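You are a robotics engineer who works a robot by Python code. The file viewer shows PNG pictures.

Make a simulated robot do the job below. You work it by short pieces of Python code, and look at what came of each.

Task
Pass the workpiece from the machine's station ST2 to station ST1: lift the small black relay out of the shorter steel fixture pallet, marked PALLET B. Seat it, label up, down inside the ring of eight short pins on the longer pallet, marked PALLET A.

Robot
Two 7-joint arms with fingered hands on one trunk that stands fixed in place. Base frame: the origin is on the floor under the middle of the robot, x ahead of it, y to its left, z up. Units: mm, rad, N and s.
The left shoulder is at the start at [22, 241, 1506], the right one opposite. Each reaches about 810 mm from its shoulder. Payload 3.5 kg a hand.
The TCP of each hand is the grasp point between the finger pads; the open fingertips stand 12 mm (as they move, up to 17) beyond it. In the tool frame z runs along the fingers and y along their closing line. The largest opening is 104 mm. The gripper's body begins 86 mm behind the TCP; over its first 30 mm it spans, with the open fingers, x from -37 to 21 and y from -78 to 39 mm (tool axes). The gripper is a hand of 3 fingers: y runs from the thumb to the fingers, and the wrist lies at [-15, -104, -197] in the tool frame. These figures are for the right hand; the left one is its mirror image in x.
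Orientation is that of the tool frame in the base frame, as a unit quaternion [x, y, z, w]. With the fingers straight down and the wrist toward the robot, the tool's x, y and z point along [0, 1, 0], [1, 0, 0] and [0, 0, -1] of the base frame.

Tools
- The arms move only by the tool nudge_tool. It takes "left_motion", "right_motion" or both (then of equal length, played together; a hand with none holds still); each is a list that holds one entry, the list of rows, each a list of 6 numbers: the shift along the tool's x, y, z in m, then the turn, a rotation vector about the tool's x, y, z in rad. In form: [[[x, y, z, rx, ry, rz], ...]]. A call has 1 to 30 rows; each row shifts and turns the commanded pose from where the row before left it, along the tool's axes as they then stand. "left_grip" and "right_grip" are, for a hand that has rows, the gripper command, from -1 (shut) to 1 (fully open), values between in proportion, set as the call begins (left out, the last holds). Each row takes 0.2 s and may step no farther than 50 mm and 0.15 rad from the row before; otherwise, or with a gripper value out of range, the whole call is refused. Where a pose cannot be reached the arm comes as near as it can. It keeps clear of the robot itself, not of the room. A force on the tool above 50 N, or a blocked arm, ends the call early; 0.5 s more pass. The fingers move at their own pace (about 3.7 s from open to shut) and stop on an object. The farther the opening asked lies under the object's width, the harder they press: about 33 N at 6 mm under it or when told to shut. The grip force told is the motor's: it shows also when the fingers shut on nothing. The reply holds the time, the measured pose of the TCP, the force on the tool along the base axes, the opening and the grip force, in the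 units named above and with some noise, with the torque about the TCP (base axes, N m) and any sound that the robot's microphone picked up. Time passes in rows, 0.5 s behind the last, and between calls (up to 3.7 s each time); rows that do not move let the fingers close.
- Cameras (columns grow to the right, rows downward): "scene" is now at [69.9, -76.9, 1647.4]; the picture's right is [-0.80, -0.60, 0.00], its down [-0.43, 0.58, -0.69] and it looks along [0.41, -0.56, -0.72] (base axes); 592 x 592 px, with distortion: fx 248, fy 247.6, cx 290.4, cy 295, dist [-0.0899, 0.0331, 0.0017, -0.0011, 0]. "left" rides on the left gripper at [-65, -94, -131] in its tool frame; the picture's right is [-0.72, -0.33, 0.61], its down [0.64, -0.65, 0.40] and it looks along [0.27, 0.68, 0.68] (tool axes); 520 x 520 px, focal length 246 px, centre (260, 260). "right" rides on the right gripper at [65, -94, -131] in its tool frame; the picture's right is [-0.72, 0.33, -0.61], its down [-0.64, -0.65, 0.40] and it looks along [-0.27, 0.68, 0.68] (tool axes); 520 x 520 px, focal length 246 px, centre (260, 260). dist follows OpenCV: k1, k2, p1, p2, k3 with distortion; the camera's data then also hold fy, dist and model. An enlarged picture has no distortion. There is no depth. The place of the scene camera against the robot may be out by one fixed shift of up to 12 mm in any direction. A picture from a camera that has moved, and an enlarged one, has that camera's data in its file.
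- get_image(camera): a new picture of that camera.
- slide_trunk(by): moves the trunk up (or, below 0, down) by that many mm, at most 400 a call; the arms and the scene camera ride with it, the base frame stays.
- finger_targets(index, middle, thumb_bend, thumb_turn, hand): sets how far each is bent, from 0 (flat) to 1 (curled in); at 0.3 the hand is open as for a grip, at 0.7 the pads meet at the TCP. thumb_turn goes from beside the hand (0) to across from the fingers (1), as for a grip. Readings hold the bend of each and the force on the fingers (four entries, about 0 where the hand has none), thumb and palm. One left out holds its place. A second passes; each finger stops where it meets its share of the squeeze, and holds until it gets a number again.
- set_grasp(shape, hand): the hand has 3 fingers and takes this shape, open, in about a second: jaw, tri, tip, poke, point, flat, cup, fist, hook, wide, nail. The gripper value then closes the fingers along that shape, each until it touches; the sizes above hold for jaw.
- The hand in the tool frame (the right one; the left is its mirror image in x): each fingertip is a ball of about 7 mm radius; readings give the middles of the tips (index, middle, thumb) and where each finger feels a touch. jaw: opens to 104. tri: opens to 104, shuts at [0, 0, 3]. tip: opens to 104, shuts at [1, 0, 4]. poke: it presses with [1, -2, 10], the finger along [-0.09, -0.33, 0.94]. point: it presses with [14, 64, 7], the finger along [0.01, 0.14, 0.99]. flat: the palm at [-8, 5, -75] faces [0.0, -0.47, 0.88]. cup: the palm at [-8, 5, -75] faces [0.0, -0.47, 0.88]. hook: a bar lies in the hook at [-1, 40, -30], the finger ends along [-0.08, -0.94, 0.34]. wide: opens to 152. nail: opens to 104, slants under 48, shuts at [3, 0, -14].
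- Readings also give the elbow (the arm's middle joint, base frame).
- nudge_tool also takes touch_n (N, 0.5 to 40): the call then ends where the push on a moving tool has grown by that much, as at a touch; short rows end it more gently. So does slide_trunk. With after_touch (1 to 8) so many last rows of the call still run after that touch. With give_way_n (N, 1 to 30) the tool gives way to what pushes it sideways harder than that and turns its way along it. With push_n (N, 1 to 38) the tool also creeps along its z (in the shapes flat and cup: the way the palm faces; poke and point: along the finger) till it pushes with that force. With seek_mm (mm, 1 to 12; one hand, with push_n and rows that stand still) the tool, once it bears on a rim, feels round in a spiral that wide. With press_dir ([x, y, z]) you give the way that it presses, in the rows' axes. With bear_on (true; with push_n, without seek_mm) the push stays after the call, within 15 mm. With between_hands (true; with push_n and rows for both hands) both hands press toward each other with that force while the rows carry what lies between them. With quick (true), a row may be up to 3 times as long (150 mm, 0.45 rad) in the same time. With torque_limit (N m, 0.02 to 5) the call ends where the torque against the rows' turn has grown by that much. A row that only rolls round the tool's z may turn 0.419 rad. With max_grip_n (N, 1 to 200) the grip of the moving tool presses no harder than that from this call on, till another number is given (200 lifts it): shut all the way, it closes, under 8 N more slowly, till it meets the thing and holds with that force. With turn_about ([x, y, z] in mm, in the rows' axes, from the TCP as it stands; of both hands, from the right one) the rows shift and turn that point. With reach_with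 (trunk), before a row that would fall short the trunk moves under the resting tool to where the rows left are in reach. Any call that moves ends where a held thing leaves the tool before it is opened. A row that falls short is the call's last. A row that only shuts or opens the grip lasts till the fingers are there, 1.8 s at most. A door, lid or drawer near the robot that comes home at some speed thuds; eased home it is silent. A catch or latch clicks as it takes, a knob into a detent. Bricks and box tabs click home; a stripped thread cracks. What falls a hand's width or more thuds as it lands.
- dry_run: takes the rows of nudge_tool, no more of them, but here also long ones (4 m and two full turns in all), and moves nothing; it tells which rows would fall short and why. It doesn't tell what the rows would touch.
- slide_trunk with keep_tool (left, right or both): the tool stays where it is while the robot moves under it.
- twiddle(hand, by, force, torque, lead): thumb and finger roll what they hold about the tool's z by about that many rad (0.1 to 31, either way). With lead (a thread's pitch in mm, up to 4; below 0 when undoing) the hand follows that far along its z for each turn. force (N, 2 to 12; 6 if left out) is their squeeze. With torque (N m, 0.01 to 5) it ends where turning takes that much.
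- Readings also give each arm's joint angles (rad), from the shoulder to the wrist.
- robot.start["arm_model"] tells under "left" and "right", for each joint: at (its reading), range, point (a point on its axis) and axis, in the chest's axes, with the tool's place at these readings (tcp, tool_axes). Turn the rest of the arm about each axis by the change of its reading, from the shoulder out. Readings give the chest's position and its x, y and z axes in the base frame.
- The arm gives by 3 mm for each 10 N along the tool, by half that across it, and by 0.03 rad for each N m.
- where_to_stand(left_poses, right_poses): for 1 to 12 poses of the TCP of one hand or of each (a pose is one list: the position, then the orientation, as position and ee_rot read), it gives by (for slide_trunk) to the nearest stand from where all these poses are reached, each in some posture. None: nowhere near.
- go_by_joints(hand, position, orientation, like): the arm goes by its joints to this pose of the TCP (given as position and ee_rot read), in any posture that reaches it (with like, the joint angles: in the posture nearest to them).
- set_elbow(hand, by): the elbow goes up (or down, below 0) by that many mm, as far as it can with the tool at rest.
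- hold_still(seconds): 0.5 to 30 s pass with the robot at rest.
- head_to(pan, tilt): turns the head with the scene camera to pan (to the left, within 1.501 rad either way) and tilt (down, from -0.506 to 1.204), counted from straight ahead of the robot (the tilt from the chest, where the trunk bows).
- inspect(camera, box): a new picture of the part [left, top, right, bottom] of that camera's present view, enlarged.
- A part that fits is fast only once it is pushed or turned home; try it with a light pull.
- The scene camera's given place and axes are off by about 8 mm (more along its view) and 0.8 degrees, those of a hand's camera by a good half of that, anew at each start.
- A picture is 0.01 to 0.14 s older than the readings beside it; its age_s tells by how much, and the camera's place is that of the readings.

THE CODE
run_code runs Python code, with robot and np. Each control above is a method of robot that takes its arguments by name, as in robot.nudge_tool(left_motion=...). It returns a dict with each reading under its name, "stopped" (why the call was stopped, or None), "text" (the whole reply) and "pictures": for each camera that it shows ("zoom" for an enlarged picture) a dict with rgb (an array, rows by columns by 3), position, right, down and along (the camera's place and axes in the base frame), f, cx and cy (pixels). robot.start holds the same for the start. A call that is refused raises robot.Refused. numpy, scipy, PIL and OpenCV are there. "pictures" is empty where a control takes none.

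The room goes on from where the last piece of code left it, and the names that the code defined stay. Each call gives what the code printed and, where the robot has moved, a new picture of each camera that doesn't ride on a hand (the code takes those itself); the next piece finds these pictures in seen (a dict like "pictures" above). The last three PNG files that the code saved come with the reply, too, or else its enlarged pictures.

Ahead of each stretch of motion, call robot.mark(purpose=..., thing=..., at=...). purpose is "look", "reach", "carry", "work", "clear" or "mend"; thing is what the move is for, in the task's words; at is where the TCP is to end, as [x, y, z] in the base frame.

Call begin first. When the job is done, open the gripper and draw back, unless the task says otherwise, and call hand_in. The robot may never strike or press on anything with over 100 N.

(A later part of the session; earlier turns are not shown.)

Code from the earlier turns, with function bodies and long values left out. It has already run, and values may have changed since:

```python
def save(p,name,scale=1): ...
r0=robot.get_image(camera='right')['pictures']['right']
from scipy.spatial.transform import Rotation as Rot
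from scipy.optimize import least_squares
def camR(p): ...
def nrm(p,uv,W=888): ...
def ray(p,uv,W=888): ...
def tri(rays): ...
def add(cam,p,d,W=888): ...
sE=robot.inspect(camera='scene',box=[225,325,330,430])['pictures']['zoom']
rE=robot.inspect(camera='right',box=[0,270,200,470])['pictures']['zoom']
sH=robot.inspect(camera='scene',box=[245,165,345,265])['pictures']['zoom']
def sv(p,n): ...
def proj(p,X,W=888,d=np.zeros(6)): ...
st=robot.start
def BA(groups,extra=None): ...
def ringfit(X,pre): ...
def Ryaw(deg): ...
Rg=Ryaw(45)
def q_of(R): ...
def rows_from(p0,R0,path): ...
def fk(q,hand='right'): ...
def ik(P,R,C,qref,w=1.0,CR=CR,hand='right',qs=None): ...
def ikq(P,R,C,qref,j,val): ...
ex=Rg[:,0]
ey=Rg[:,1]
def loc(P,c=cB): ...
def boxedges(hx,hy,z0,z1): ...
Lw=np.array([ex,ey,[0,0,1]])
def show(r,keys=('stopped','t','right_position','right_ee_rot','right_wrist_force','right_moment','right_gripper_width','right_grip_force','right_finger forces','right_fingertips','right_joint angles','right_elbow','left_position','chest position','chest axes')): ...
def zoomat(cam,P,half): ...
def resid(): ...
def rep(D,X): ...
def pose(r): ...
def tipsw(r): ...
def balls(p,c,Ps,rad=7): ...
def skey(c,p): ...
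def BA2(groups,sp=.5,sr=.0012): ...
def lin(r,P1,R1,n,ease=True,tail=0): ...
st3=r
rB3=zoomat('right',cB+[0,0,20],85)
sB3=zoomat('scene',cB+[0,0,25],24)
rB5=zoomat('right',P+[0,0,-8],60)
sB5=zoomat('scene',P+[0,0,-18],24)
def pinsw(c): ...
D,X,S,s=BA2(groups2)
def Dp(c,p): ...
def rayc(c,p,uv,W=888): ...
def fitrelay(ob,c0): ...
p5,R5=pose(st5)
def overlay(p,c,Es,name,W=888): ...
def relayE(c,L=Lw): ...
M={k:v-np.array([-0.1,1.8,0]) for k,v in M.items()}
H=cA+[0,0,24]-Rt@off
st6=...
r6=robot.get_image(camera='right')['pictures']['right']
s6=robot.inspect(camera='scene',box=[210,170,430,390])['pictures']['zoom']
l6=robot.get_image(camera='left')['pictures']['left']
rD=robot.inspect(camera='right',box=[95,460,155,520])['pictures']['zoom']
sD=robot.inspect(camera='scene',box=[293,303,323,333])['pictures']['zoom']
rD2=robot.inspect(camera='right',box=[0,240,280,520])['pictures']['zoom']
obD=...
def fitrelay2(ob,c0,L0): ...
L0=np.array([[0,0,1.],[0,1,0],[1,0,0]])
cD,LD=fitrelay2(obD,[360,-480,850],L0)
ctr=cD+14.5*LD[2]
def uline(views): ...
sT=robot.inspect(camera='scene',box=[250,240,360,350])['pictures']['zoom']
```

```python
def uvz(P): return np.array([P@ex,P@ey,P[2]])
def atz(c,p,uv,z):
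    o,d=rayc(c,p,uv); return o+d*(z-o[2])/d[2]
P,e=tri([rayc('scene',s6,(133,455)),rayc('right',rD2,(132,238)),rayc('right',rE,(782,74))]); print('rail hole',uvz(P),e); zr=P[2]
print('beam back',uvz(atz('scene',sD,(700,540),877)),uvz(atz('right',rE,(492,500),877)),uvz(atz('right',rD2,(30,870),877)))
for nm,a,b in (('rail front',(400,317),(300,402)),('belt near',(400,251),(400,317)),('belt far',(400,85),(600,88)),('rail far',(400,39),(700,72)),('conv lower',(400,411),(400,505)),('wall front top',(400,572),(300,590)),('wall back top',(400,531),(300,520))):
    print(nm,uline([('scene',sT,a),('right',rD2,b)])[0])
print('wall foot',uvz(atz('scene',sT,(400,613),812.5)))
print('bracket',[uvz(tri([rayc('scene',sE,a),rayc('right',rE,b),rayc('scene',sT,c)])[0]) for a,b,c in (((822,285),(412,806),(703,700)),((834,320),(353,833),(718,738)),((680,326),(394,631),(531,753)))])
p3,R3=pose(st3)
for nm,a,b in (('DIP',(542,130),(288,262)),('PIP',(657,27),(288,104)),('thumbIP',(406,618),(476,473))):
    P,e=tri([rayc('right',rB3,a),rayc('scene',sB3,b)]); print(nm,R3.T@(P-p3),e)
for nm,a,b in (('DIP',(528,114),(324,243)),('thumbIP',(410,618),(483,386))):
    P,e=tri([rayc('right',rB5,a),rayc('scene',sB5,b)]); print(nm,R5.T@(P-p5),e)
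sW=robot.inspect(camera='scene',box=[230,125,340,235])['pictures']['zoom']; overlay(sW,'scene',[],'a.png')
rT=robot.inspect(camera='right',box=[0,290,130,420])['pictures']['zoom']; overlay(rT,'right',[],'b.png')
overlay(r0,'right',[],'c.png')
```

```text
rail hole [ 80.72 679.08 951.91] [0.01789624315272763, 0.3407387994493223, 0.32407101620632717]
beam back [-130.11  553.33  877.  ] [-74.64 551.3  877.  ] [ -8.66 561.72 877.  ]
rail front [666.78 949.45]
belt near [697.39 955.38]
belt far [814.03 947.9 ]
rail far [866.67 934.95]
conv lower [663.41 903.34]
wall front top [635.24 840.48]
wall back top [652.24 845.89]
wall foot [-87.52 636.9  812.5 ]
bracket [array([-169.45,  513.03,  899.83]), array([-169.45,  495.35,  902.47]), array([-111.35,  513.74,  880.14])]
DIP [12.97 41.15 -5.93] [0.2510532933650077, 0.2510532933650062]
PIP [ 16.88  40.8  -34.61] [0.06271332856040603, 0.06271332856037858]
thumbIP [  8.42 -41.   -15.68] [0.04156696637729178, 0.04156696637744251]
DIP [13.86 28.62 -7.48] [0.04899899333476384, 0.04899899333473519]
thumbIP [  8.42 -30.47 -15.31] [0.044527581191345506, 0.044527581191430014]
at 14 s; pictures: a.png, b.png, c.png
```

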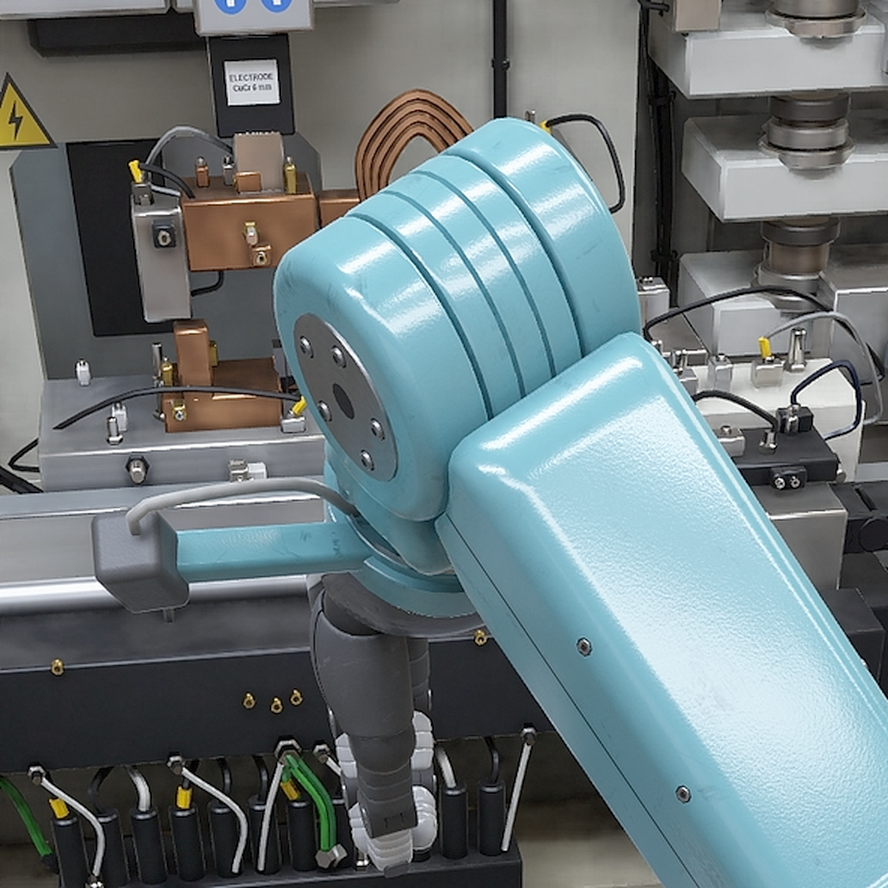

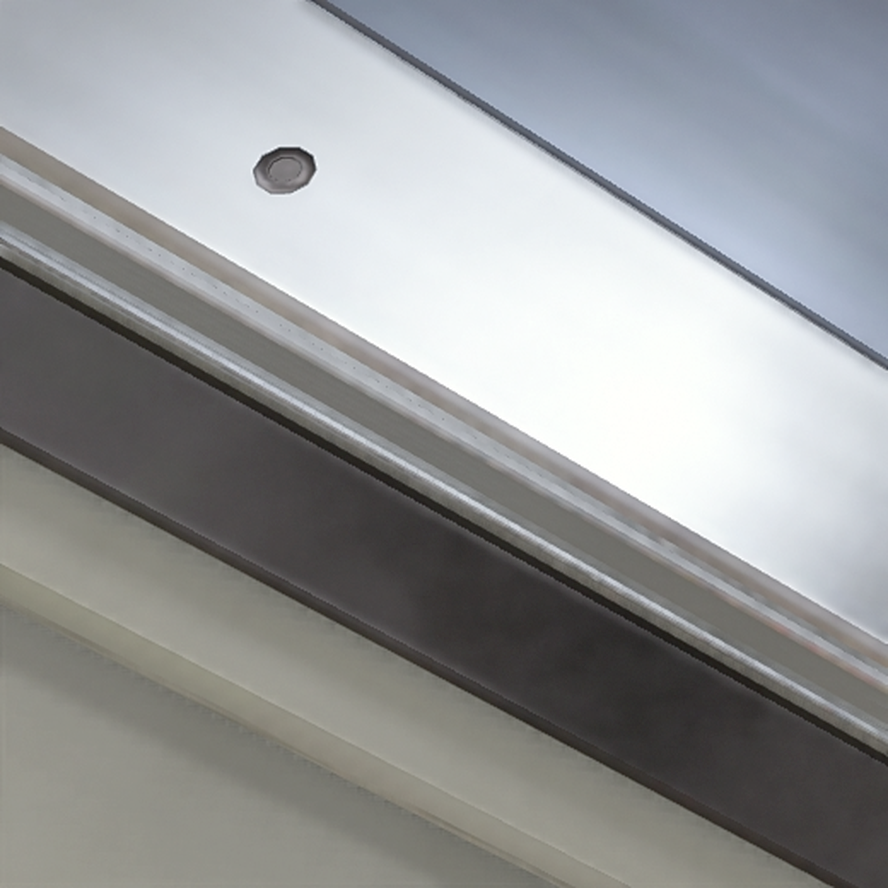

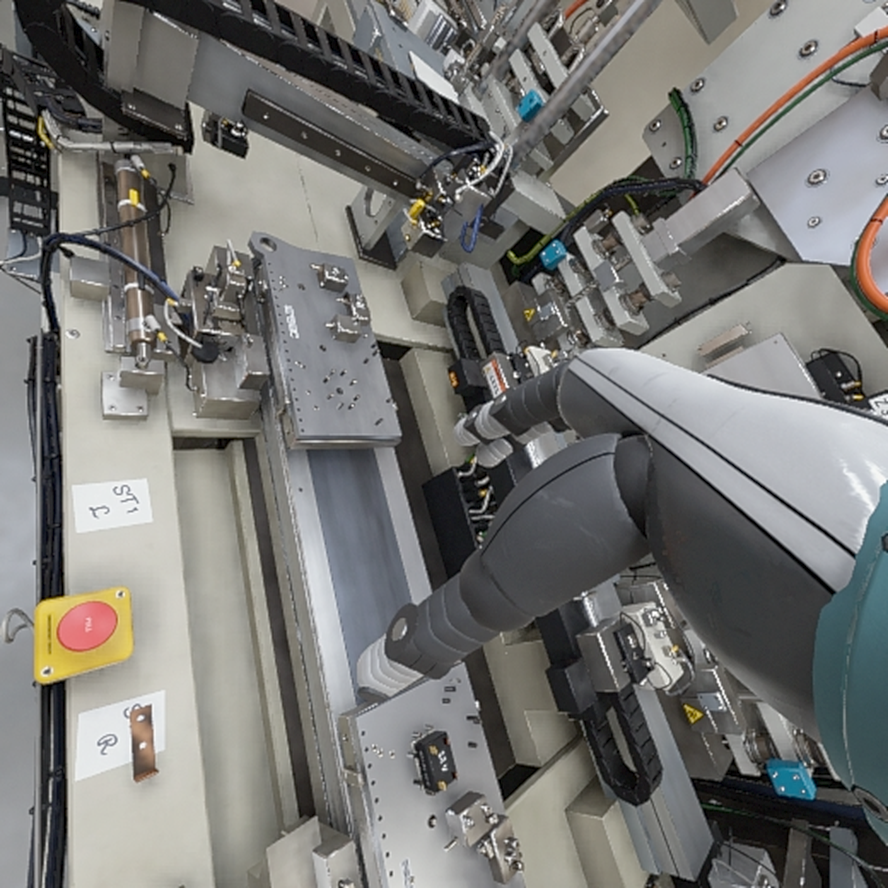

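```python
def W3(u,v,z): return u*ex+v*ey+np.array([0,0,z])
boxes=dict(beam=(-600,600,435,553,700,877),floor=(-600,600,500,700,700,812.5),wall=(-600,600,635,655,700,845),conv=(-600,600,663,850,900,954),under=(-600,600,675,850,700,900),
 palB=(-450,-176,648,805,954,1027),palBpins=(-450,-190,690,800,1026,1046),palA=(114,450,648,805,954,1027),palApins=(135,450,695,800,1026,1044),
 estopbox=(-66,8,426,500,877,933),estop=(-51,-7,441,485,933,977),bracket=(-173,-108,490,518,877,904),stB=(-450,-235,560,665,877,985),stA=(200,450,560,665,877,985))
def hand_sph(op):
    y=op/2+7
    return dict(it=((6,y,4),8),mt=((-11,y,4),8),tt=((0,-y-1,3),8),idip=((5,y+9,-6.5),10),mdip=((-12,y+9,-6.5),10),ipip=((8,22+op*.4,-35),11),mpip=((-14,24+op*.4,-35),11),ik=((10,27,-90),14),mk=((-24,27,-90),14),
      tip=((0,-y-10,-15),10),tm=((0,-32-op*.4,-45),14),tb=((0,-55,-80),22),flange=((-15,-60,-138),48),wrist=((-15,-104,-197),49),cam=((68,-102,-139),24))
def clear(P,R,op,elbow=None,skip=()):
    S_={k:(P+R@np.array(c),rr) for k,(c,rr) in hand_sph(op).items()}
    if elbow is not None:
        w=S_['wrist'][0]
        for i,t in enumerate(np.linspace(.1,1,10)): S_['fa%d'%i]=(w+(elbow-w)*t,38 if t<.75 else 55)
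    out={}
    for b,B in boxes.items():
        lo=np.array(B[0::2]);hi=np.array(B[1::2])
        out[b]=min((round(float(np.linalg.norm(np.maximum(0,np.maximum(lo-uvz(c),uvz(c)-hi)))-rr)),k) for k,(c,rr) in S_.items() if k not in skip)
    return sorted((v[0],b,v[1]) for b,v in out.items())
def Rroll(yaw,roll,pitch=0): return Ryaw(yaw)@Rot.from_euler('y',roll,degrees=True).as_matrix()@Rot.from_euler('x',pitch,degrees=True).as_matrix()
print(Rroll(0,-15)[:,2],Rroll(0,65)[:,2])
def sim(r,way,op=44,n=8):
    C=np.array(r['chest position']);CRn=np.array(r['chest axes']).T;q=np.array(r['right_joint angles']);p,R=pose(r)
    for P1,R1 in way:
        rv=Rot.from_matrix(R.T@R1).as_rotvec();worst={}
        for t in np.linspace(0,1,n+1)[1:]:
            Pt=p+(P1-p)*t;Rt_=R@Rot.from_rotvec(rv*t).as_matrix()
            q,e=ik(Pt,Rt_,C,q,CR=CRn); el=C+CRn@fk(q)[2][3]
            for d,b,k in clear(Pt,Rt_,op,el):
                if b not in worst or d<worst[b][0]: worst[b]=(d,b,k)
        print('  ',uvz(P1),q,round(e,1),'elbow',uvz(el).round()); print('       ',sorted(worst.values())[:5],worst['estop']); p,R=P1,R1
yawD=np.degrees(np.arctan2(LD[2,1],LD[2,0])); print(yawD)
for al in (0,15,22):
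    Rp=Rroll(yawD,-al); Gp=cD+np.array([6,0,16])@LD-Rp@np.array([-2.7,0.7,3.8])
    print('alpha',al,Gp)
    Rq=Rroll(20,min(68,86-al)); Q=W3(20,730,974)
    sim(st6,[(Gp+[0,0,160],Rp),(Gp,Rp),(Gp+[0,0,160],Rp),(Q+[0,0,35],Rq),(Q,Rq),(Q+[0,0,5],Rroll(20,0)),(W3(50,725,1085),Rroll(35,0)),(H,Rg)])
```

```text
[-0.26  0.   -0.97] [ 0.91  0.   -0.42]
5.117843264585526
alpha 0 [ 343.71 -493.9   843.12]
   [-106.2   592.28 1003.12] [ 0.21  0.25  0.4   2.13 -0.43 -2.    0.82] 0.0 elbow [-152.  310. 1024.]
        [(36, 'palB', 'mpip'), (55, 'conv', 'it'), (68, 'palBpins', 'mpip'), (83, 'estop', 'tip'), (88, 'stB', 'mdip')] (83, 'estop', 'tip')
   [-106.2   592.28  843.12] [ 0.03  0.13  0.39  1.77 -0.44 -1.49  1.08] 0.0 elbow [-163.  248. 1007.]
        [(-3, 'beam', 'tm'), (1, 'wall', 'idip'), (11, 'estop', 'flange'), (14, 'estopbox', 'flange'), (19, 'floor', 'it')] (11, 'estop', 'flange')
   [-106.2   592.28 1003.12] [ 0.21  0.25  0.4   2.13 -0.43 -2.    0.82] 0.0 elbow [-152.  310. 1024.]
        [(-1, 'beam', 'tip'), (14, 'wall', 'it'), (16, 'estop', 'flange'), (24, 'conv', 'ipip'), (29, 'estopbox', 'tb')] (16, 'estop', 'flange')
   [  20.  730. 1009.] [ 0.2   0.11  0.68  1.69  0.55 -0.7   0.78] 0.0 elbow [-132.  282. 1014.]
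        [(33, 'conv', 'mt'), (38, 'palB', 'mpip'), (58, 'estop', 'fa3'), (71, 'palA', 'tt'), (71, 'palBpins', 'mk')] (58, 'estop', 'fa3')
   [ 20. 730. 974.] [ 0.17  0.13  0.66  1.58  0.63 -0.58  0.71] 0.0 elbow [-140.  279. 1013.]
        [(0, 'conv', 'mt'), (45, 'estop', 'fa1'), (54, 'under', 'mt'), (56, 'palB', 'flange'), (69, 'estopbox', 'fa2')] (45, 'estop', 'fa1')
   [ 20. 730. 979.] [ 0.67  0.26  0.25  1.36 -0.42 -1.57  0.79] 0.0 elbow [ -66.  392. 1084.]
        [(1, 'conv', 'mt'), (48, 'estop', 'fa7'), (55, 'under', 'mt'), (56, 'palA', 'tb'), (56, 'palApins', 'cam')] (48, 'estop', 'fa7')
   [  50.  725. 1085.] [ 0.82  0.3   0.2   1.5  -0.29 -1.76  0.49] 0.0 elbow [ -53.  420. 1117.]
        [(26, 'conv', 'it'), (58, 'palA', 'tm'), (64, 'estop', 'fa9'), (70, 'palApins', 'cam'), (80, 'under', 'it')] (64, 'estop', 'fa9')
   [ 192.22  722.23 1074.4 ] [ 1.04  0.14  0.03  1.09 -0.33 -1.54  0.58] 0.0 elbow [  16.  416. 1163.]
        [(18, 'palApins', 'it'), (35, 'palA', 'it'), (83, 'stA', 'tt'), (90, 'estop', 'fa9'), (108, 'conv', 'it')] (90, 'estop', 'fa9')
alpha 15 [ 344.6  -493.82  842.29]
   [-105.51  592.85 1002.29] [ 0.73  1.25 -0.88  1.94  0.79 -2.    1.91] 0.0 elbow [-278.  458. 1227.]
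        [(39, 'palB', 'mpip'), (53, 'conv', 'it'), (71, 'palBpins', 'mpip'), (84, 'estop', 'tip'), (90, 'estopbox', 'tt')] (84, 'estop', 'tip')
   [-105.51  592.85  842.29] [ 0.56  1.03 -1.03  1.58  0.57 -1.67  1.98] 0.0 elbow [-245.  443. 1158.]
        [(-1, 'beam', 'tm'), (-1, 'wall', 'idip'), (14, 'conv', 'ik'), (16, 'floor', 'it'), (27, 'estop', 'flange')] (27, 'estop', 'flange')
   [-105.51  592.85 1002.29] [ 0.73  1.25 -0.88  1.94  0.79 -2.    1.91] 0.0 elbow [-278.  458. 1227.]
        [(2, 'beam', 'tip'), (13, 'wall', 'it'), (14, 'conv', 'ik'), (30, 'under', 'ipip'), (31, 'estop', 'flange')] (31, 'estop', 'flange')
   [  20.  730. 1009.] [-0.02  1.12 -0.31  1.69 -0.42 -0.56  2.99] 0.0 elbow [-319.  401. 1166.]
        [(33, 'conv', 'mt'), (43, 'palB', 'mpip'), (71, 'palA', 'tt'), (73, 'palBpins', 'mpip'), (80, 'estop', 'wrist')] (80, 'estop', 'wrist')
   [ 20. 730. 974.] [-0.01  1.   -0.29  1.58 -0.54 -0.48  2.99] 0.0 elbow [-306.  387. 1134.]
        [(0, 'conv', 'mt'), (54, 'under', 'mt'), (56, 'palB', 'flange'), (58, 'estop', 'wrist'), (71, 'palA', 'tt')] (58, 'estop', 'wrist')
   [ 20. 730. 979.] [ 0.9   0.91 -0.85  1.36  0.49 -1.55  1.52] 0.0 elbow [-183.  474. 1185.]
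        [(1, 'conv', 'mt'), (55, 'under', 'mt'), (56, 'palA', 'tb'), (56, 'palApins', 'cam'), (62, 'palB', 'flange')] (74, 'estop', 'wrist')
   [  50.  725. 1085.] [ 1.07  0.96 -0.81  1.5   0.61 -1.64  1.24] 0.0 elbow [-186.  487. 1222.]
        [(26, 'conv', 'it'), (58, 'palA', 'tm'), (70, 'palApins', 'cam'), (80, 'under', 'it'), (140, 'stA', 'cam')] (175, 'estop', 'fa7')
   [ 192.22  722.23 1074.4 ] [ 1.26  0.57 -0.93  1.09  0.5  -1.5   1.1 ] 0.0 elbow [ -63.  481. 1225.]
        [(18, 'palApins', 'it'), (35, 'palA', 'it'), (83, 'stA', 'tt'), (108, 'conv', 'it'), (162, 'under', 'it')] (192, 'estop', 'fa9')
alpha 22 [ 344.93 -493.79  841.83]
   [-105.26  593.06 1001.83] [ 1.09  1.23 -1.29  1.83  0.91 -2.    1.9 ] 0.0 elbow [-255.  474. 1247.]
        [(40, 'palB', 'mpip'), (52, 'conv', 'it'), (72, 'palBpins', 'mpip'), (84, 'estop', 'tip'), (90, 'estopbox', 'tt')] (84, 'estop', 'tip')
   [-105.26  593.06  841.83] [ 0.87  1.   -1.42  1.46  0.76 -1.65  1.98] 0.0 elbow [-213.  466. 1180.]
        [(-2, 'wall', 'idip'), (0, 'beam', 'tm'), (8, 'conv', 'ik'), (15, 'floor', 'it'), (26, 'under', 'ik')] (37, 'estop', 'wrist')
   [-105.26  593.06 1001.83] [ 1.09  1.23 -1.29  1.83  0.91 -2.    1.9 ] 0.0 elbow [-255.  474. 1247.]
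        [(4, 'beam', 'tip'), (8, 'conv', 'ik'), (12, 'wall', 'it'), (27, 'under', 'ipip'), (35, 'floor', 'it')] (40, 'estop', 'flange')
   [  20.  730. 1009.] [ 0.09  1.23 -0.48  1.71 -0.32 -0.62  2.99] 0.0 elbow [-318.  418. 1193.]
        [(34, 'conv', 'mt'), (46, 'palB', 'mdip'), (71, 'palA', 'tt'), (74, 'palBpins', 'mpip'), (88, 'under', 'mt')] (89, 'estop', 'wrist')
   [ 20. 730. 974.] [ 0.07  1.11 -0.45  1.61 -0.43 -0.56  2.99] 0.0 elbow [-308.  407. 1161.]
        [(0, 'conv', 'mt'), (54, 'under', 'mt'), (59, 'palB', 'flange'), (64, 'estop', 'wrist'), (71, 'palA', 'tt')] (64, 'estop', 'wrist')
   [ 20. 730. 979.] [ 0.93  0.92 -0.9   1.36  0.51 -1.54  1.54] 0.0 elbow [-184.  476. 1189.]
        [(1, 'conv', 'mt'), (55, 'under', 'mt'), (56, 'palA', 'tb'), (56, 'palApins', 'cam'), (65, 'palB', 'flange')] (81, 'estop', 'wrist')
   [  50.  725. 1085.] [ 1.1   0.98 -0.86  1.5   0.63 -1.62  1.25] 0.0 elbow [-188.  489. 1227.]
        [(26, 'conv', 'it'), (58, 'palA', 'tm'), (70, 'palApins', 'cam'), (80, 'under', 'it'), (140, 'stA', 'cam')] (179, 'estop', 'fa7')
   [ 192.22  722.23 1074.4 ] [ 1.27  0.58 -0.96  1.09  0.53 -1.49  1.12] 0.0 elbow [ -64.  483. 1228.]
        [(18, 'palApins', 'it'), (35, 'palA', 'it'), (83, 'stA', 'tt'), (108, 'conv', 'it'), (162, 'under', 'it')] (196, 'estop', 'fa9')
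at 14 s; pictures: none, as the robot has not moved
```

```python
P,e=tri([rayc('right',rB3,(665,635)),rayc('scene',sB3,(565,275))]); print('MCP47',R3.T@(P-p3),e)
P,e=tri([rayc('right',rB5,(740,675)),rayc('scene',sB5,(586,200))]); print('MCP26',R5.T@(P-p5),e)
def hand_sph(op):
    y=op/2+7.4; k=(op-26.3)/20.8
    ip=np.array([0,-30.5-10.5*k,-15.5]); mc=np.array([0,-34-7*k,-45])
    return dict(it=((6,y,4),8),mt=((-11,y,4),8),tt=((0,-19.1-13.7*k,3),8.5),idip=((5.5,28.6+12.5*k,-6.7),9.5),mdip=((-12,29+12.5*k,-6.7),9.5),ipip=((8.5,33+8*k,-35),11),mpip=((-14,35+8*k,-35),11),ik=((10,27,-90),13),mk=((-24,27,-90),14),
      tip=(ip,10),tp=((ip+mc)/2,10.5),tm=(mc,13),tb=((0,-48,-80),22),flange=((-15,-60,-138),40),wrist=((-15,-104,-197),49),cam=((68,-102,-139),24))
def sphE(p,c,r,op):
    P,R=pose(r); return np.concatenate([balls(p,c,[P+R@np.array(cc)],rr) for k,(cc,rr) in hand_sph(op).items() if c=='scene' or k not in('flange','wrist','cam')])
overlay(sB3,'scene',[(sphE(sB3,'scene',st3,47.1),(255,0,0))],'a.png')
overlay(rB3,'right',[(sphE(rB3,'right',st3,47.1),(255,0,0))],'b.png')
overlay(sH,'scene',[(sphE(sH,'scene',st,103),(255,0,0))],'c.png')
for al in (0,10,15,20,25):
  for op in (38,42):
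    Rp=Rroll(yawD,-al); Gp=cD+np.array([7,0,16])@LD-Rp@np.array([-2.7,0.3,3.8])
    print(al,op,uvz(Gp),clear(Gp,Rp,op)[:5])
```

```text
MCP47 [  2.9  -45.76 -50.8 ] [0.321885440600888, 0.32188544060076685]
MCP26 [  2.01 -38.65 -48.79] [0.33406931890342145, 0.3340693189035142]
0 38 [-106.43  592.6   844.12] [(1, 'beam', 'tp'), (3, 'wall', 'idip'), (18, 'estop', 'wrist'), (20, 'floor', 'it'), (23, 'estopbox', 'flange')]
0 42 [-106.43  592.6   844.12] [(-1, 'beam', 'tp'), (2, 'wall', 'idip'), (18, 'estop', 'wrist'), (20, 'floor', 'it'), (23, 'estopbox', 'flange')]
10 38 [-105.96  592.99  843.59] [(2, 'wall', 'idip'), (4, 'beam', 'tip'), (18, 'floor', 'it'), (20, 'conv', 'ik'), (26, 'estop', 'wrist')]
10 42 [-105.96  592.99  843.59] [(0, 'wall', 'idip'), (2, 'beam', 'tip'), (18, 'floor', 'it'), (20, 'conv', 'ik'), (26, 'estop', 'wrist')]
15 38 [-105.75  593.17  843.29] [(1, 'wall', 'idip'), (5, 'beam', 'tip'), (15, 'conv', 'ik'), (17, 'floor', 'it'), (31, 'estop', 'wrist')]
15 42 [-105.75  593.17  843.29] [(-1, 'wall', 'idip'), (3, 'beam', 'tip'), (15, 'conv', 'ik'), (17, 'floor', 'it'), (30, 'under', 'ipip')]
20 38 [-105.56  593.33  842.96] [(0, 'wall', 'idip'), (6, 'beam', 'tip'), (10, 'conv', 'ik'), (17, 'floor', 'it'), (29, 'under', 'ipip')]
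20 42 [-105.56  593.33  842.96] [(-1, 'wall', 'idip'), (4, 'beam', 'tip'), (10, 'conv', 'ik'), (17, 'floor', 'it'), (28, 'under', 'ipip')]
25 38 [-105.39  593.47  842.62] [(0, 'wall', 'idip'), (6, 'conv', 'ik'), (7, 'beam', 'tip'), (16, 'floor', 'it'), (24, 'under', 'ik')]
25 42 [-105.39  593.47  842.62] [(-2, 'wall', 'idip'), (5, 'beam', 'tip'), (6, 'conv', 'ik'), (16, 'floor', 'it'), (24, 'under', 'ik')]
at 14 s; pictures: a.png, b.png, c.png
```

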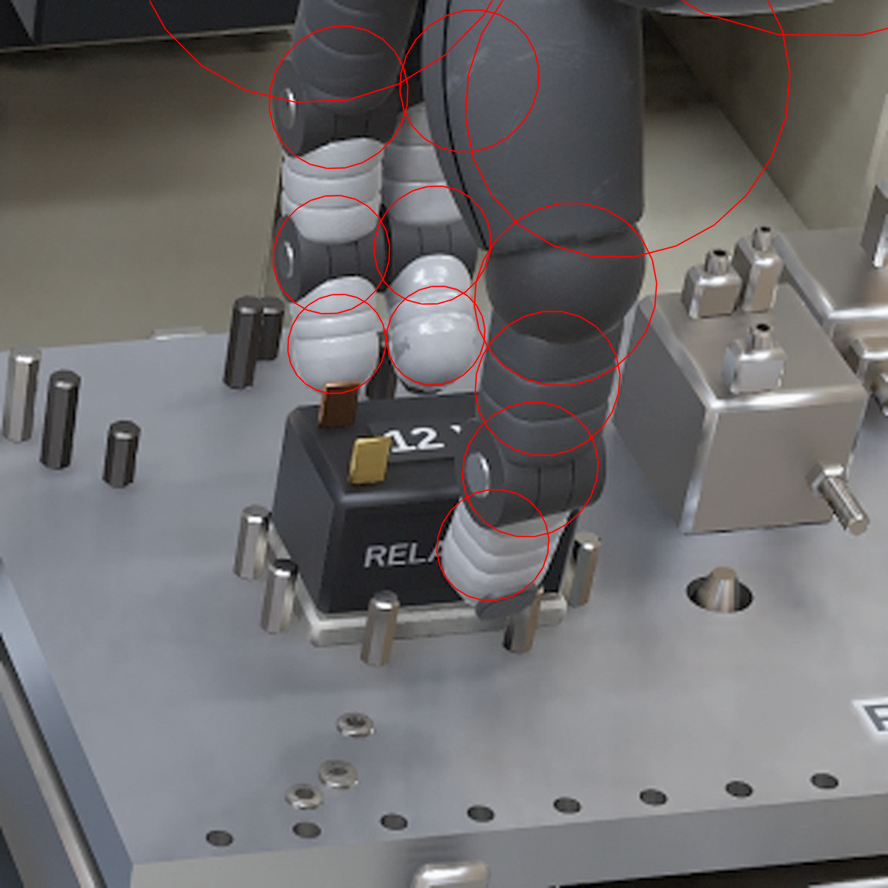

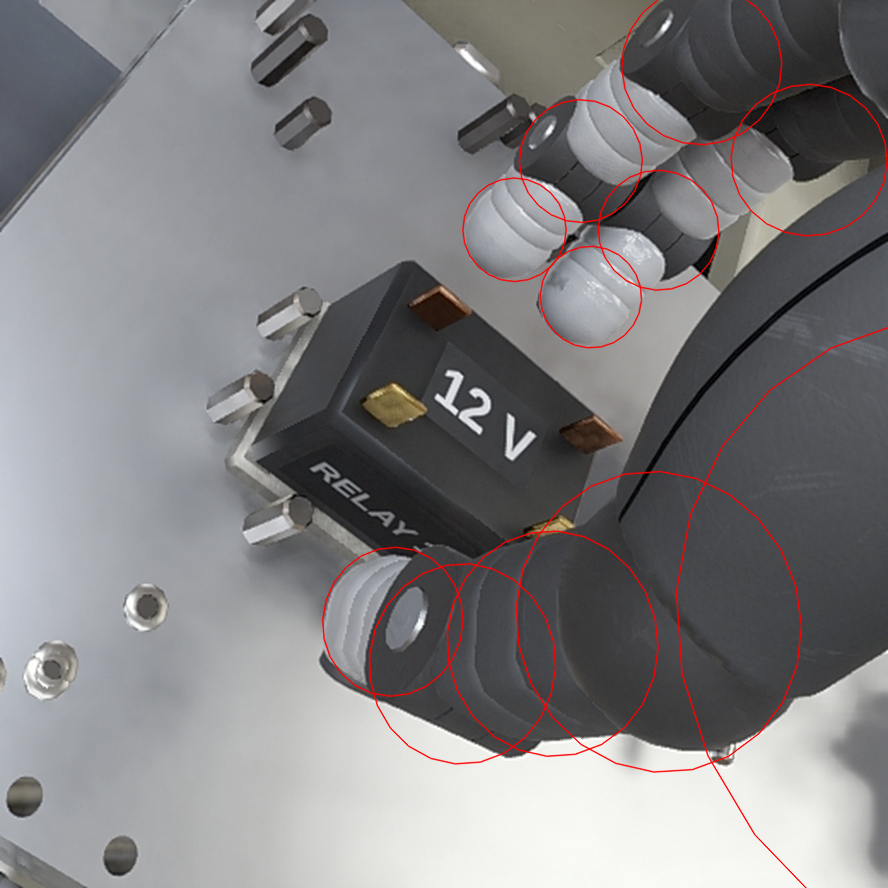

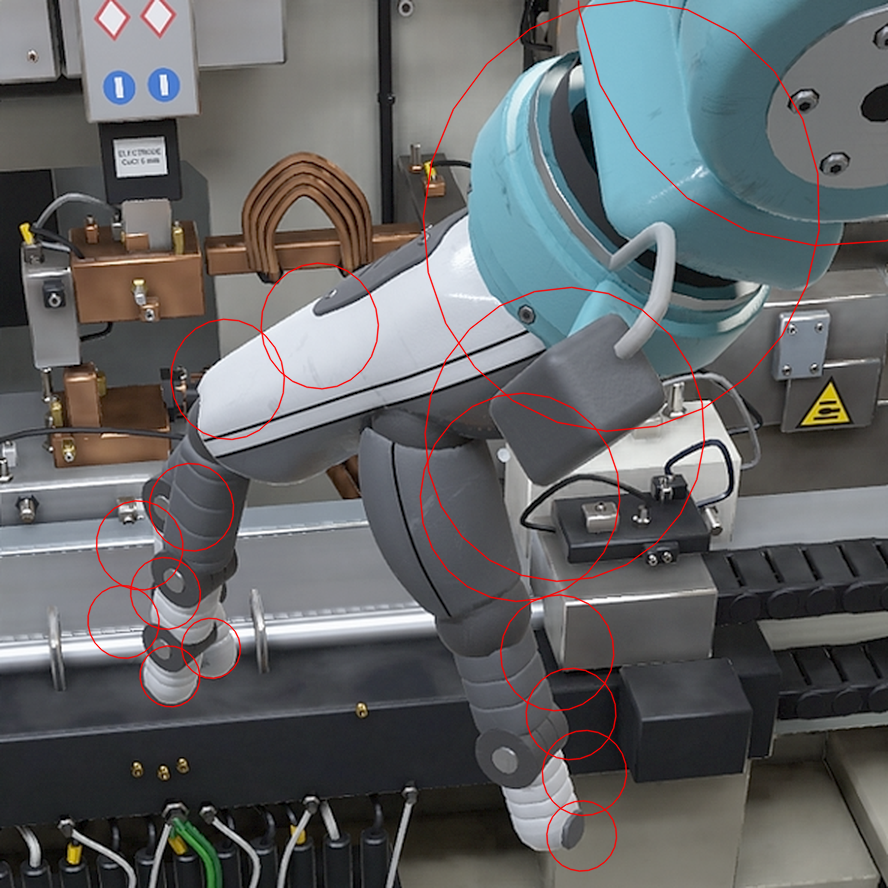

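```python
def bez(pts,t):
    pts=[np.array(a,float) for a in pts]
    while len(pts)>1: pts=[a*(1-t)+b*t for a,b in zip(pts[:-1],pts[1:])]
    return pts[0]
def curve(r,pts,R1,n,rf=lambda t:t):
    p0,R0=pose(r) if isinstance(r,dict) else r
    tt=np.linspace(0,1,200); Q=np.array([bez([p0]+pts,t) for t in tt]); L=np.r_[0,np.cumsum(np.linalg.norm(np.diff(Q,axis=0),axis=1))]; L/=L[-1]
    ss=.5-.5*np.cos(np.pi*np.linspace(0,1,n+1)[1:]); rv=Rot.from_matrix(R0.T@R1).as_rotvec()
    return [(bez([p0]+pts,np.interp(s_,L,tt)),R0@Rot.from_rotvec(rv*rf(s_)).as_matrix()) for s_ in ss]
def simp(r,path,op,every=3):
    C=np.array(r['chest position']);CRn=np.array(r['chest axes']).T;q=np.array(r['right_joint angles']);worst={}
    for i,(P,R) in enumerate(path):
        q,e=ik(P,R,C,q,CR=CRn); el=C+CRn@fk(q)[2][3]
        for d,b,k in clear(P,R,op,el):
            if b not in worst or d<worst[b][0]: worst[b]=(d,b,k,i)
        if i%every==0 or i==len(path)-1: print(i,uvz(P).round(),q,round(e,1),uvz(el).round())
    print(sorted(worst.values())[:7],worst['estop'])
al=17; Rp=Rroll(yawD,-al); Gp=cD+np.array([10,0,16])@LD-Rp@np.array([-2.7,0.3,3.8]); print(Gp,clear(Gp,Rp,40)[:5])
Hv=Gp+[0,0,52]
path1=curve(st6,[W3(-100,580,1050),W3(-105,590,980),Hv],Rp,14,rf=lambda t:t)
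simp(st6,path1+[(Gp+[0,0,25],Rp),(Gp,Rp)],40)
Rq=Rroll(15,68); Q=W3(20,730,975)
rows=rows_from(*pose(st6),path1+[(Gp,Rp),(Hv,Rp),(W3(-100,600,985),Rroll(5,0)),(Q+[0,0,35],Rq),(Q,Rq),(Q+[0,0,5],Rroll(15,0)),(W3(50,725,1085),Rroll(35,0)),(H,Rg)])
print(robot.dry_run(right_motion=[rows])['text'])
```

```text
[ 344.84 -494.18  846.16] [(1, 'wall', 'idip'), (4, 'beam', 'tip'), (13, 'conv', 'ik'), (20, 'floor', 'it'), (30, 'under', 'ipip')]
0 [ -38.  718. 1096.] [ 0.57  0.71  0.17  1.72  0.26 -1.77  0.54] 0.0 [-188.  437. 1123.]
3 [ -57.  677. 1079.] [ 0.44  0.69  0.19  1.89  0.18 -1.91  0.66] 0.0 [-201.  418. 1104.]
6 [ -88.  614. 1030.] [ 0.19  0.95 -0.    2.06  0.36 -2.    1.22] 0.0 [-277.  410. 1135.]
9 [-104.  592.  950.] [ 0.18  0.93 -0.23  1.92  0.31 -2.    1.5 ] 0.0 [-273.  403. 1124.]
12 [-106.  593.  902.] [ 0.24  0.83 -0.32  1.72  0.22 -1.98  1.56] 0.0 [-248.  397. 1102.]
15 [-106.  593.  846.] [ 0.24  0.75 -0.38  1.56  0.16 -1.83  1.59] 0.0 [-234.  387. 1086.]
[(1, 'wall', 'idip', 15), (4, 'beam', 'tip', 15), (13, 'conv', 'ik', 14), (20, 'floor', 'it', 15), (30, 'under', 'ipip', 14), (35, 'estop', 'wrist', 15), (39, 'palB', 'mpip', 11)] (35, 'estop', 'wrist', 15)
every row is in reach
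right fingertips at the last pose, as now bent (base frame): [[656.0, -375.0, 1070.0], [644.0, -387.0, 1070.0], [644.0, -371.0, 1071.0]]
at 14 s; pictures: scene
```

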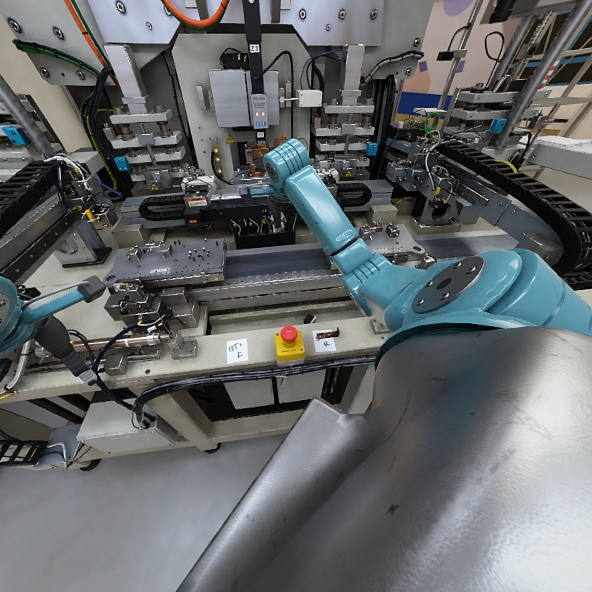

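```python
path1=curve(st6,[W3(-100,580,1050),W3(-105,590,980),Hv],Rp,14)
ss=.5-.5*np.cos(np.pi*np.linspace(0,1,15)[1:])
path1=[(P,Rroll(45+(yawD-45)*s_,-al*s_**3)) for (P,_),s_ in zip(path1,ss)]
rows=rows_from(*pose(st6),path1); print(np.linalg.norm(np.array(rows)[:,3:],axis=1).max(),np.linalg.norm(np.array(rows)[:,:3],axis=1).max())
simp(st6,path1,40)
dr=robot.dry_run(right_motion=[rows])['text']; print(dr)
assert 'every row is in reach' in dr
robot.mark(purpose='mend',thing='small black relay, fallen into the tray',at=[float(a) for a in Hv])
r=robot.nudge_tool(right_motion=[rows],right_grip=-0.2); show(r); st7=r; cmd=(Hv,Rp)
print(Hv,q_of(Rp),uvz(np.array(r['right_elbow'])))
rD7=zoomat('right',ctr,75); sD7=zoomat('scene',ctr+[0,0,60],60); r7=robot.get_image(camera='right')['pictures']['right']
overlay(rD7,'right',[],'a.png');overlay(sD7,'scene',[],'b.png');overlay(r7,'right',relayE(cD,LD),'c.png')
print({k:proj(rD7,cD+v@LD,888,D['right']) for k,v in M.items()})
```

```text
0.08449306495394845 0.030687899332062393
0 [ -38.  718. 1096.] [ 0.57  0.71  0.17  1.71  0.27 -1.78  0.54] 0.0 [-188.  437. 1123.]
3 [ -57.  677. 1079.] [ 0.41  0.68  0.24  1.91  0.2  -1.88  0.67] 0.0 [-203.  412. 1098.]
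6 [ -88.  614. 1030.] [ 0.17  0.58  0.29  2.12  0.02 -1.98  0.85] 0.0 [-224.  359. 1062.]
9 [-104.  592.  950.] [ 0.09  0.49  0.17  1.98 -0.19 -1.96  1.04] 0.0 [-218.  329. 1043.]
12 [-106.  593.  902.] [ 0.18  0.45  0.08  1.73 -0.28 -1.96  1.12] 0.0 [-192.  336. 1040.]
13 [-106.  593.  898.] [ 0.18  0.44  0.07  1.71 -0.29 -1.96  1.12] 0.0 [-190.  337. 1040.]
[(17, 'beam', 'tt', 13), (18, 'conv', 'ipip', 12), (39, 'palB', 'mpip', 10), (39, 'under', 'idip', 13), (43, 'wall', 'it', 13), (47, 'bracket', 'tt', 11), (56, 'estopbox', 'tip', 10)] (58, 'estop', 'flange', 13)
every row is in reach
right fingertips at the last pose, as now bent (base frame): [[351.0, -500.0, 893.0], [335.0, -501.0, 898.0], [345.0, -489.0, 895.0]]
stopped None
t 17.5
right_position [345.1, -494.9, 898.1]
right_ee_rot [0.988, 0.045, -0.147, 0.006]
right_wrist_force [0.0, -0.1, -0.2]
right_moment [-0.04, -0.03, -0.03]
right_gripper_width 39.6
right_grip_force 0.1
right_finger forces [0.0, 0.1, 0.0, 0.1, 0.0, 0.0]
right_fingertips [[5.9, 26.3, 4.5], [-10.6, 27.8, 3.8], [-0.4, -29.3, 2.8]]
right_joint angles [0.187, 0.447, 0.07, 1.703, -0.283, -1.957, 1.127]
right_elbow [102.1, -373.1, 1042.9]
left_position [472.5, -28.8, 1129.2]
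chest position [22.2, 0.1, 1307.3]
chest axes [[0.9982, 0.0, -0.0608], [0.0, 1.0, 0.0], [0.0608, 0.0, 0.9982]]
[ 344.84 -494.18  898.16] [0.9880296525075413, 0.0441563556845996, -0.14766202092988284, 0.006599211572991663] [-191.63  336.02 1042.9 ]
{'T1a': array([473.76, 281.78]), 'T1b': array([446.47, 288.16]), 'T2a': array([342.15, 309.82]), 'T2b': array([318.88, 314.4 ]), 'T3a': array([413.08, 376.78]), 'T3b': array([385.51, 382.53]), 'T4a': array([279.81, 398.86]), 'T4b': array([256.25, 402.74]), 'NL': array([644.15, 419.91])}
at 18 s; pictures: scene, a.png, b.png, c.png
```

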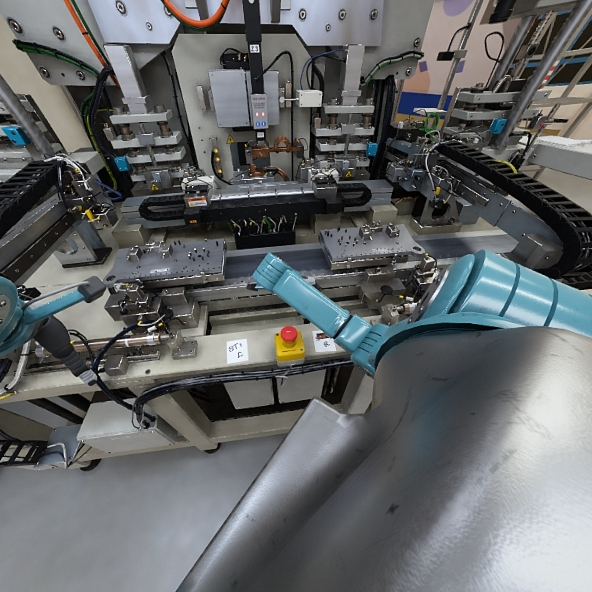

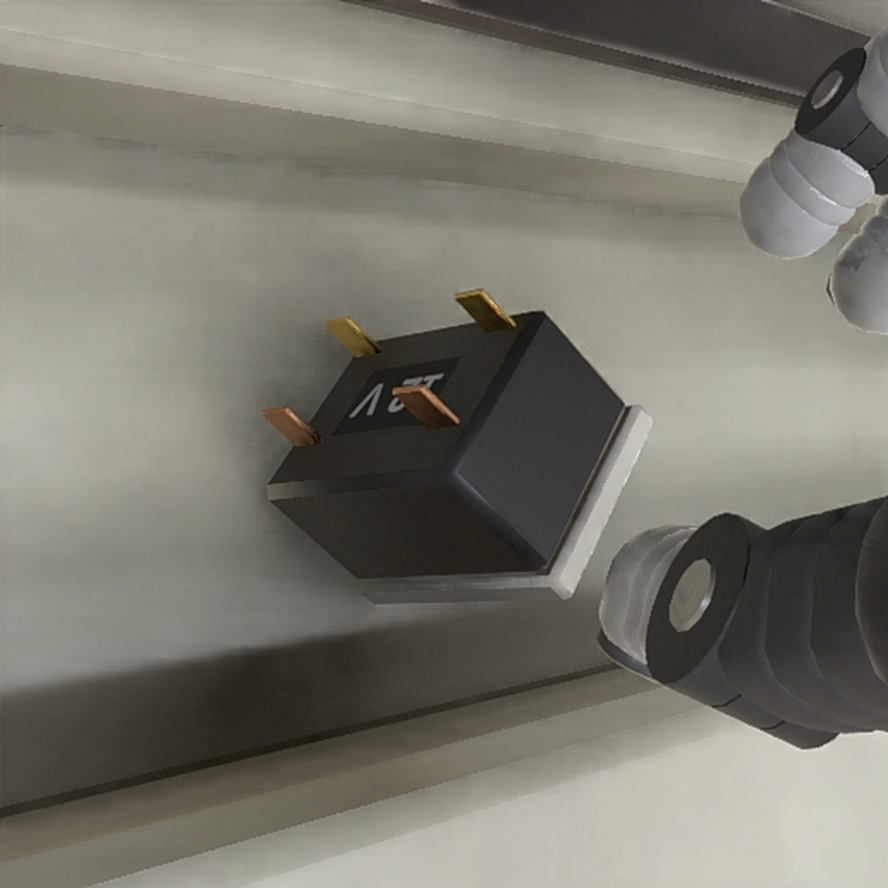

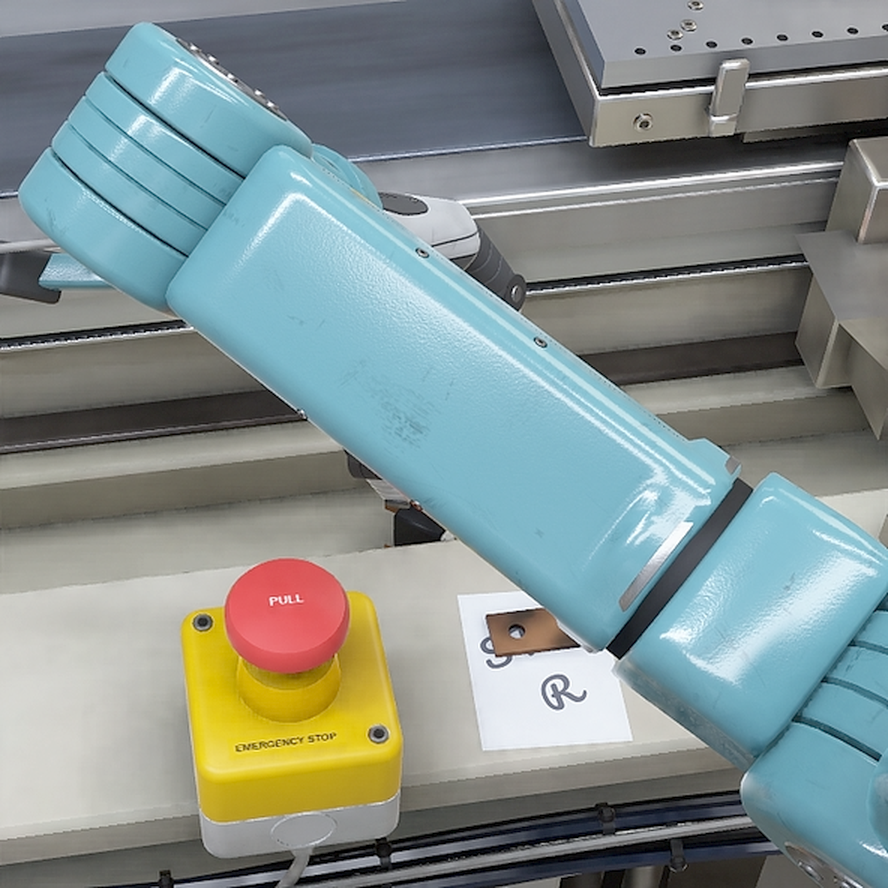

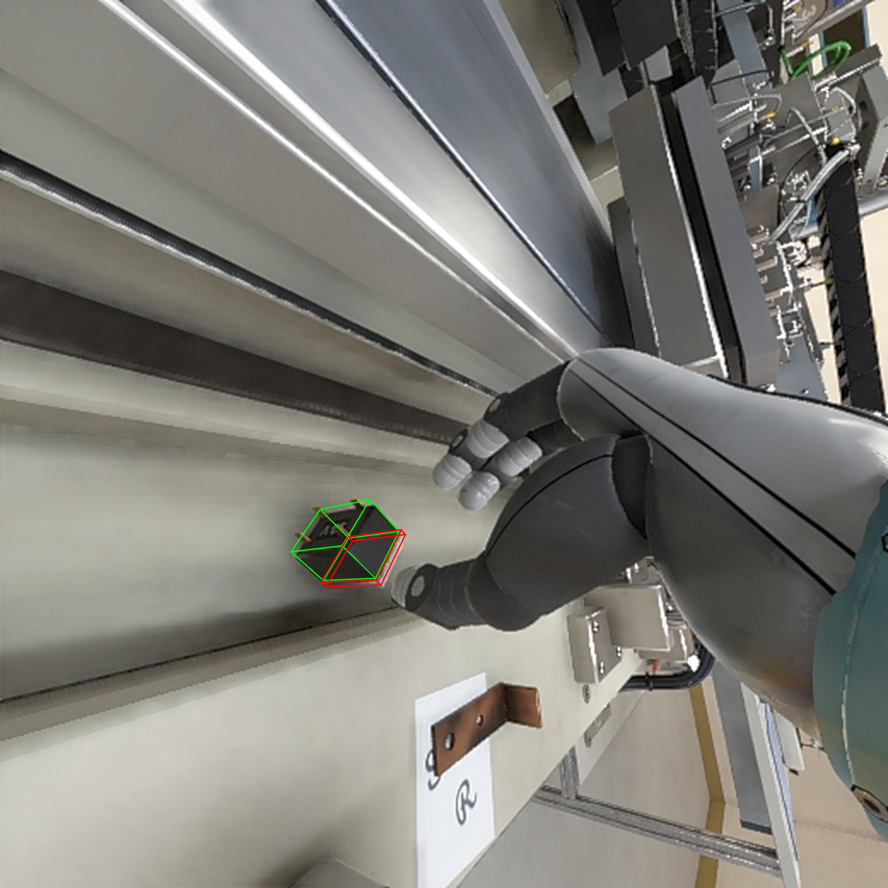

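```python
ob7=[('right',rD7,dict(T1a=(483,290),T1b=(456,295),T2a=(350,317),T2b=(327,321),T3a=(421,385),T3b=(394,390),T4a=(287,406),T4b=(263,411)))]
for ob in (ob7,ob7+obD[:1],ob7+obD[1:],ob7*3+obD):
    c_,L_=fitrelay2(ob,cD,LD); print(c_+16*L_[2],L_.ravel(),np.degrees(np.arctan2(L_[2,1],L_[2,0])),np.degrees(np.arctan2(-L_[1,0],L_[1,1])))
cD,LD=c_,L_
def relayE(c,L=Lw): return [(c+boxedges(20,14,4,28)@L,(0,255,0)),(c+boxedges(21,15,0,4)@L,(255,0,0))]
overlay(rD7,'right',relayE(cD,LD),'a.png')
print('wall lower chamfer',uline([('scene',sD,(400,265)),('right',rD2,(300,590)),('right',rD7,(0,64)),('right',rD7,(740,182))]))
print('wall upper chamfer',uline([('scene',sD,(400,236)),('right',rD2,(300,570)),('right',rD7,(0,27)),('right',rD7,(740,162))]))
print('wall foot',uline([('scene',sD,(300,399)),('right',rD7,(0,127)),('right',rD7,(700,213))]))
print('beam upper chamfer',uvz(atz('right',rD7,(240,888),877)),uvz(atz('right',rD7,(700,712),877)))
print('beam lower chamfer',uline([('right',rE,(492,500)),('right',rD7,(87,888)),('right',rD7,(680,693))]))
print('rail front',uline([('scene',sT,(400,317)),('right',rD2,(300,402)),('right',r7,(400,222))]))
print('belt near',uline([('scene',sT,(400,251)),('right',rD2,(400,317)),('right',r7,(450,160))]))
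```

```text
res [ 0.2 -0.8 -0.4  0.5  0.3 -0.1 -0.2  0.4  0.5 -0.2 -0.4  0.5 -0.1  0.4  0.1 -0.8]
[ 340.3  -493.49  835.63] [ 0.03  0.01  1.   -0.08  1.   -0.01  1.    0.08 -0.03] 4.5445775344193295 4.5556595529768655
res [-3.1 -8.7 -3.7 -7.3 -3.3 -7.5 -3.8 -6.9 -1.6 -8.4 -2.5 -7.7 -2.6 -7.2 -2.5 -8.3 -0.7  5.  -3.   2.9 -2.2  5.8 -0.4  2.   2.7  2.4 -1.7  3.3  4.7
  4.2  0.1  2. ]
[ 340.96 -494.67  834.62] [ 0.02  0.    1.   -0.09  1.   -0.    1.    0.09 -0.02] 5.04771073255128 5.050064710178474
res [-2.   1.2 -2.4  2.3 -0.8  0.8 -1.   1.  -2.8  2.2 -3.4  2.6 -1.9  1.4 -1.4 -0.   0.7 -2.6  2.9 -4.6  0.9 -1.9  2.7 -3.7  3.8 -5. ]
[ 340.36 -493.15  835.58] [ 0.03  0.02  1.   -0.08  1.   -0.02  1.    0.08 -0.03] 4.523214679270597 4.550236731605993
res [-3.7 -6.4 -4.1 -5.  -2.9 -5.6 -3.2 -5.  -2.7 -6.2 -3.4 -5.5 -2.6 -5.4 -2.2 -6.6 -3.7 -6.4 -4.1 -5.  -2.9 -5.6 -3.2 -5.  -2.7 -6.2 -3.4 -5.5 -2.6
 -5.4 -2.2 -6.6 -3.7 -6.4 -4.1 -5.  -2.9 -5.6 -3.2 -5.  -2.7 -6.2 -3.4 -5.5 -2.6 -5.4 -2.2 -6.6 -2.9  9.7 -4.9  7.6 -2.4 10.4 -0.4  6.6  0.   6.5
 -4.   7.4  4.2  8.3 -0.1  6.1  4.5 -4.5  6.4 -6.4  5.6 -4.4  7.  -6.1  6.6 -6.7]
[ 340.66 -494.57  834.4 ] [ 0.03  0.01  1.   -0.09  1.   -0.01  1.    0.09 -0.03] 4.906504933836757 4.91526058006011
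wall lower chamfer (array([634.94, 842.63]), array([-0.14, -0.22,  0.15,  0.2 ]))
wall upper chamfer (array([639.21, 843.5 ]), array([-0.53, -0.77,  0.37,  0.86]))
wall foot (array([634.82, 814.9 ]), array([ 0.  ,  0.18, -0.18]))
beam upper chamfer [-46.35 551.09 877.  ] [-112.13  554.28  877.  ]
beam lower chamfer (array([553.39, 865.89]), array([ 0.05,  1.19, -1.24]))
rail front (array([667.28, 947.52]), array([-1.09,  0.18,  0.96]))
belt near (array([698.5 , 952.89]), array([-1.17,  0.41,  0.86]))
at 18 s; pictures: a.png
```

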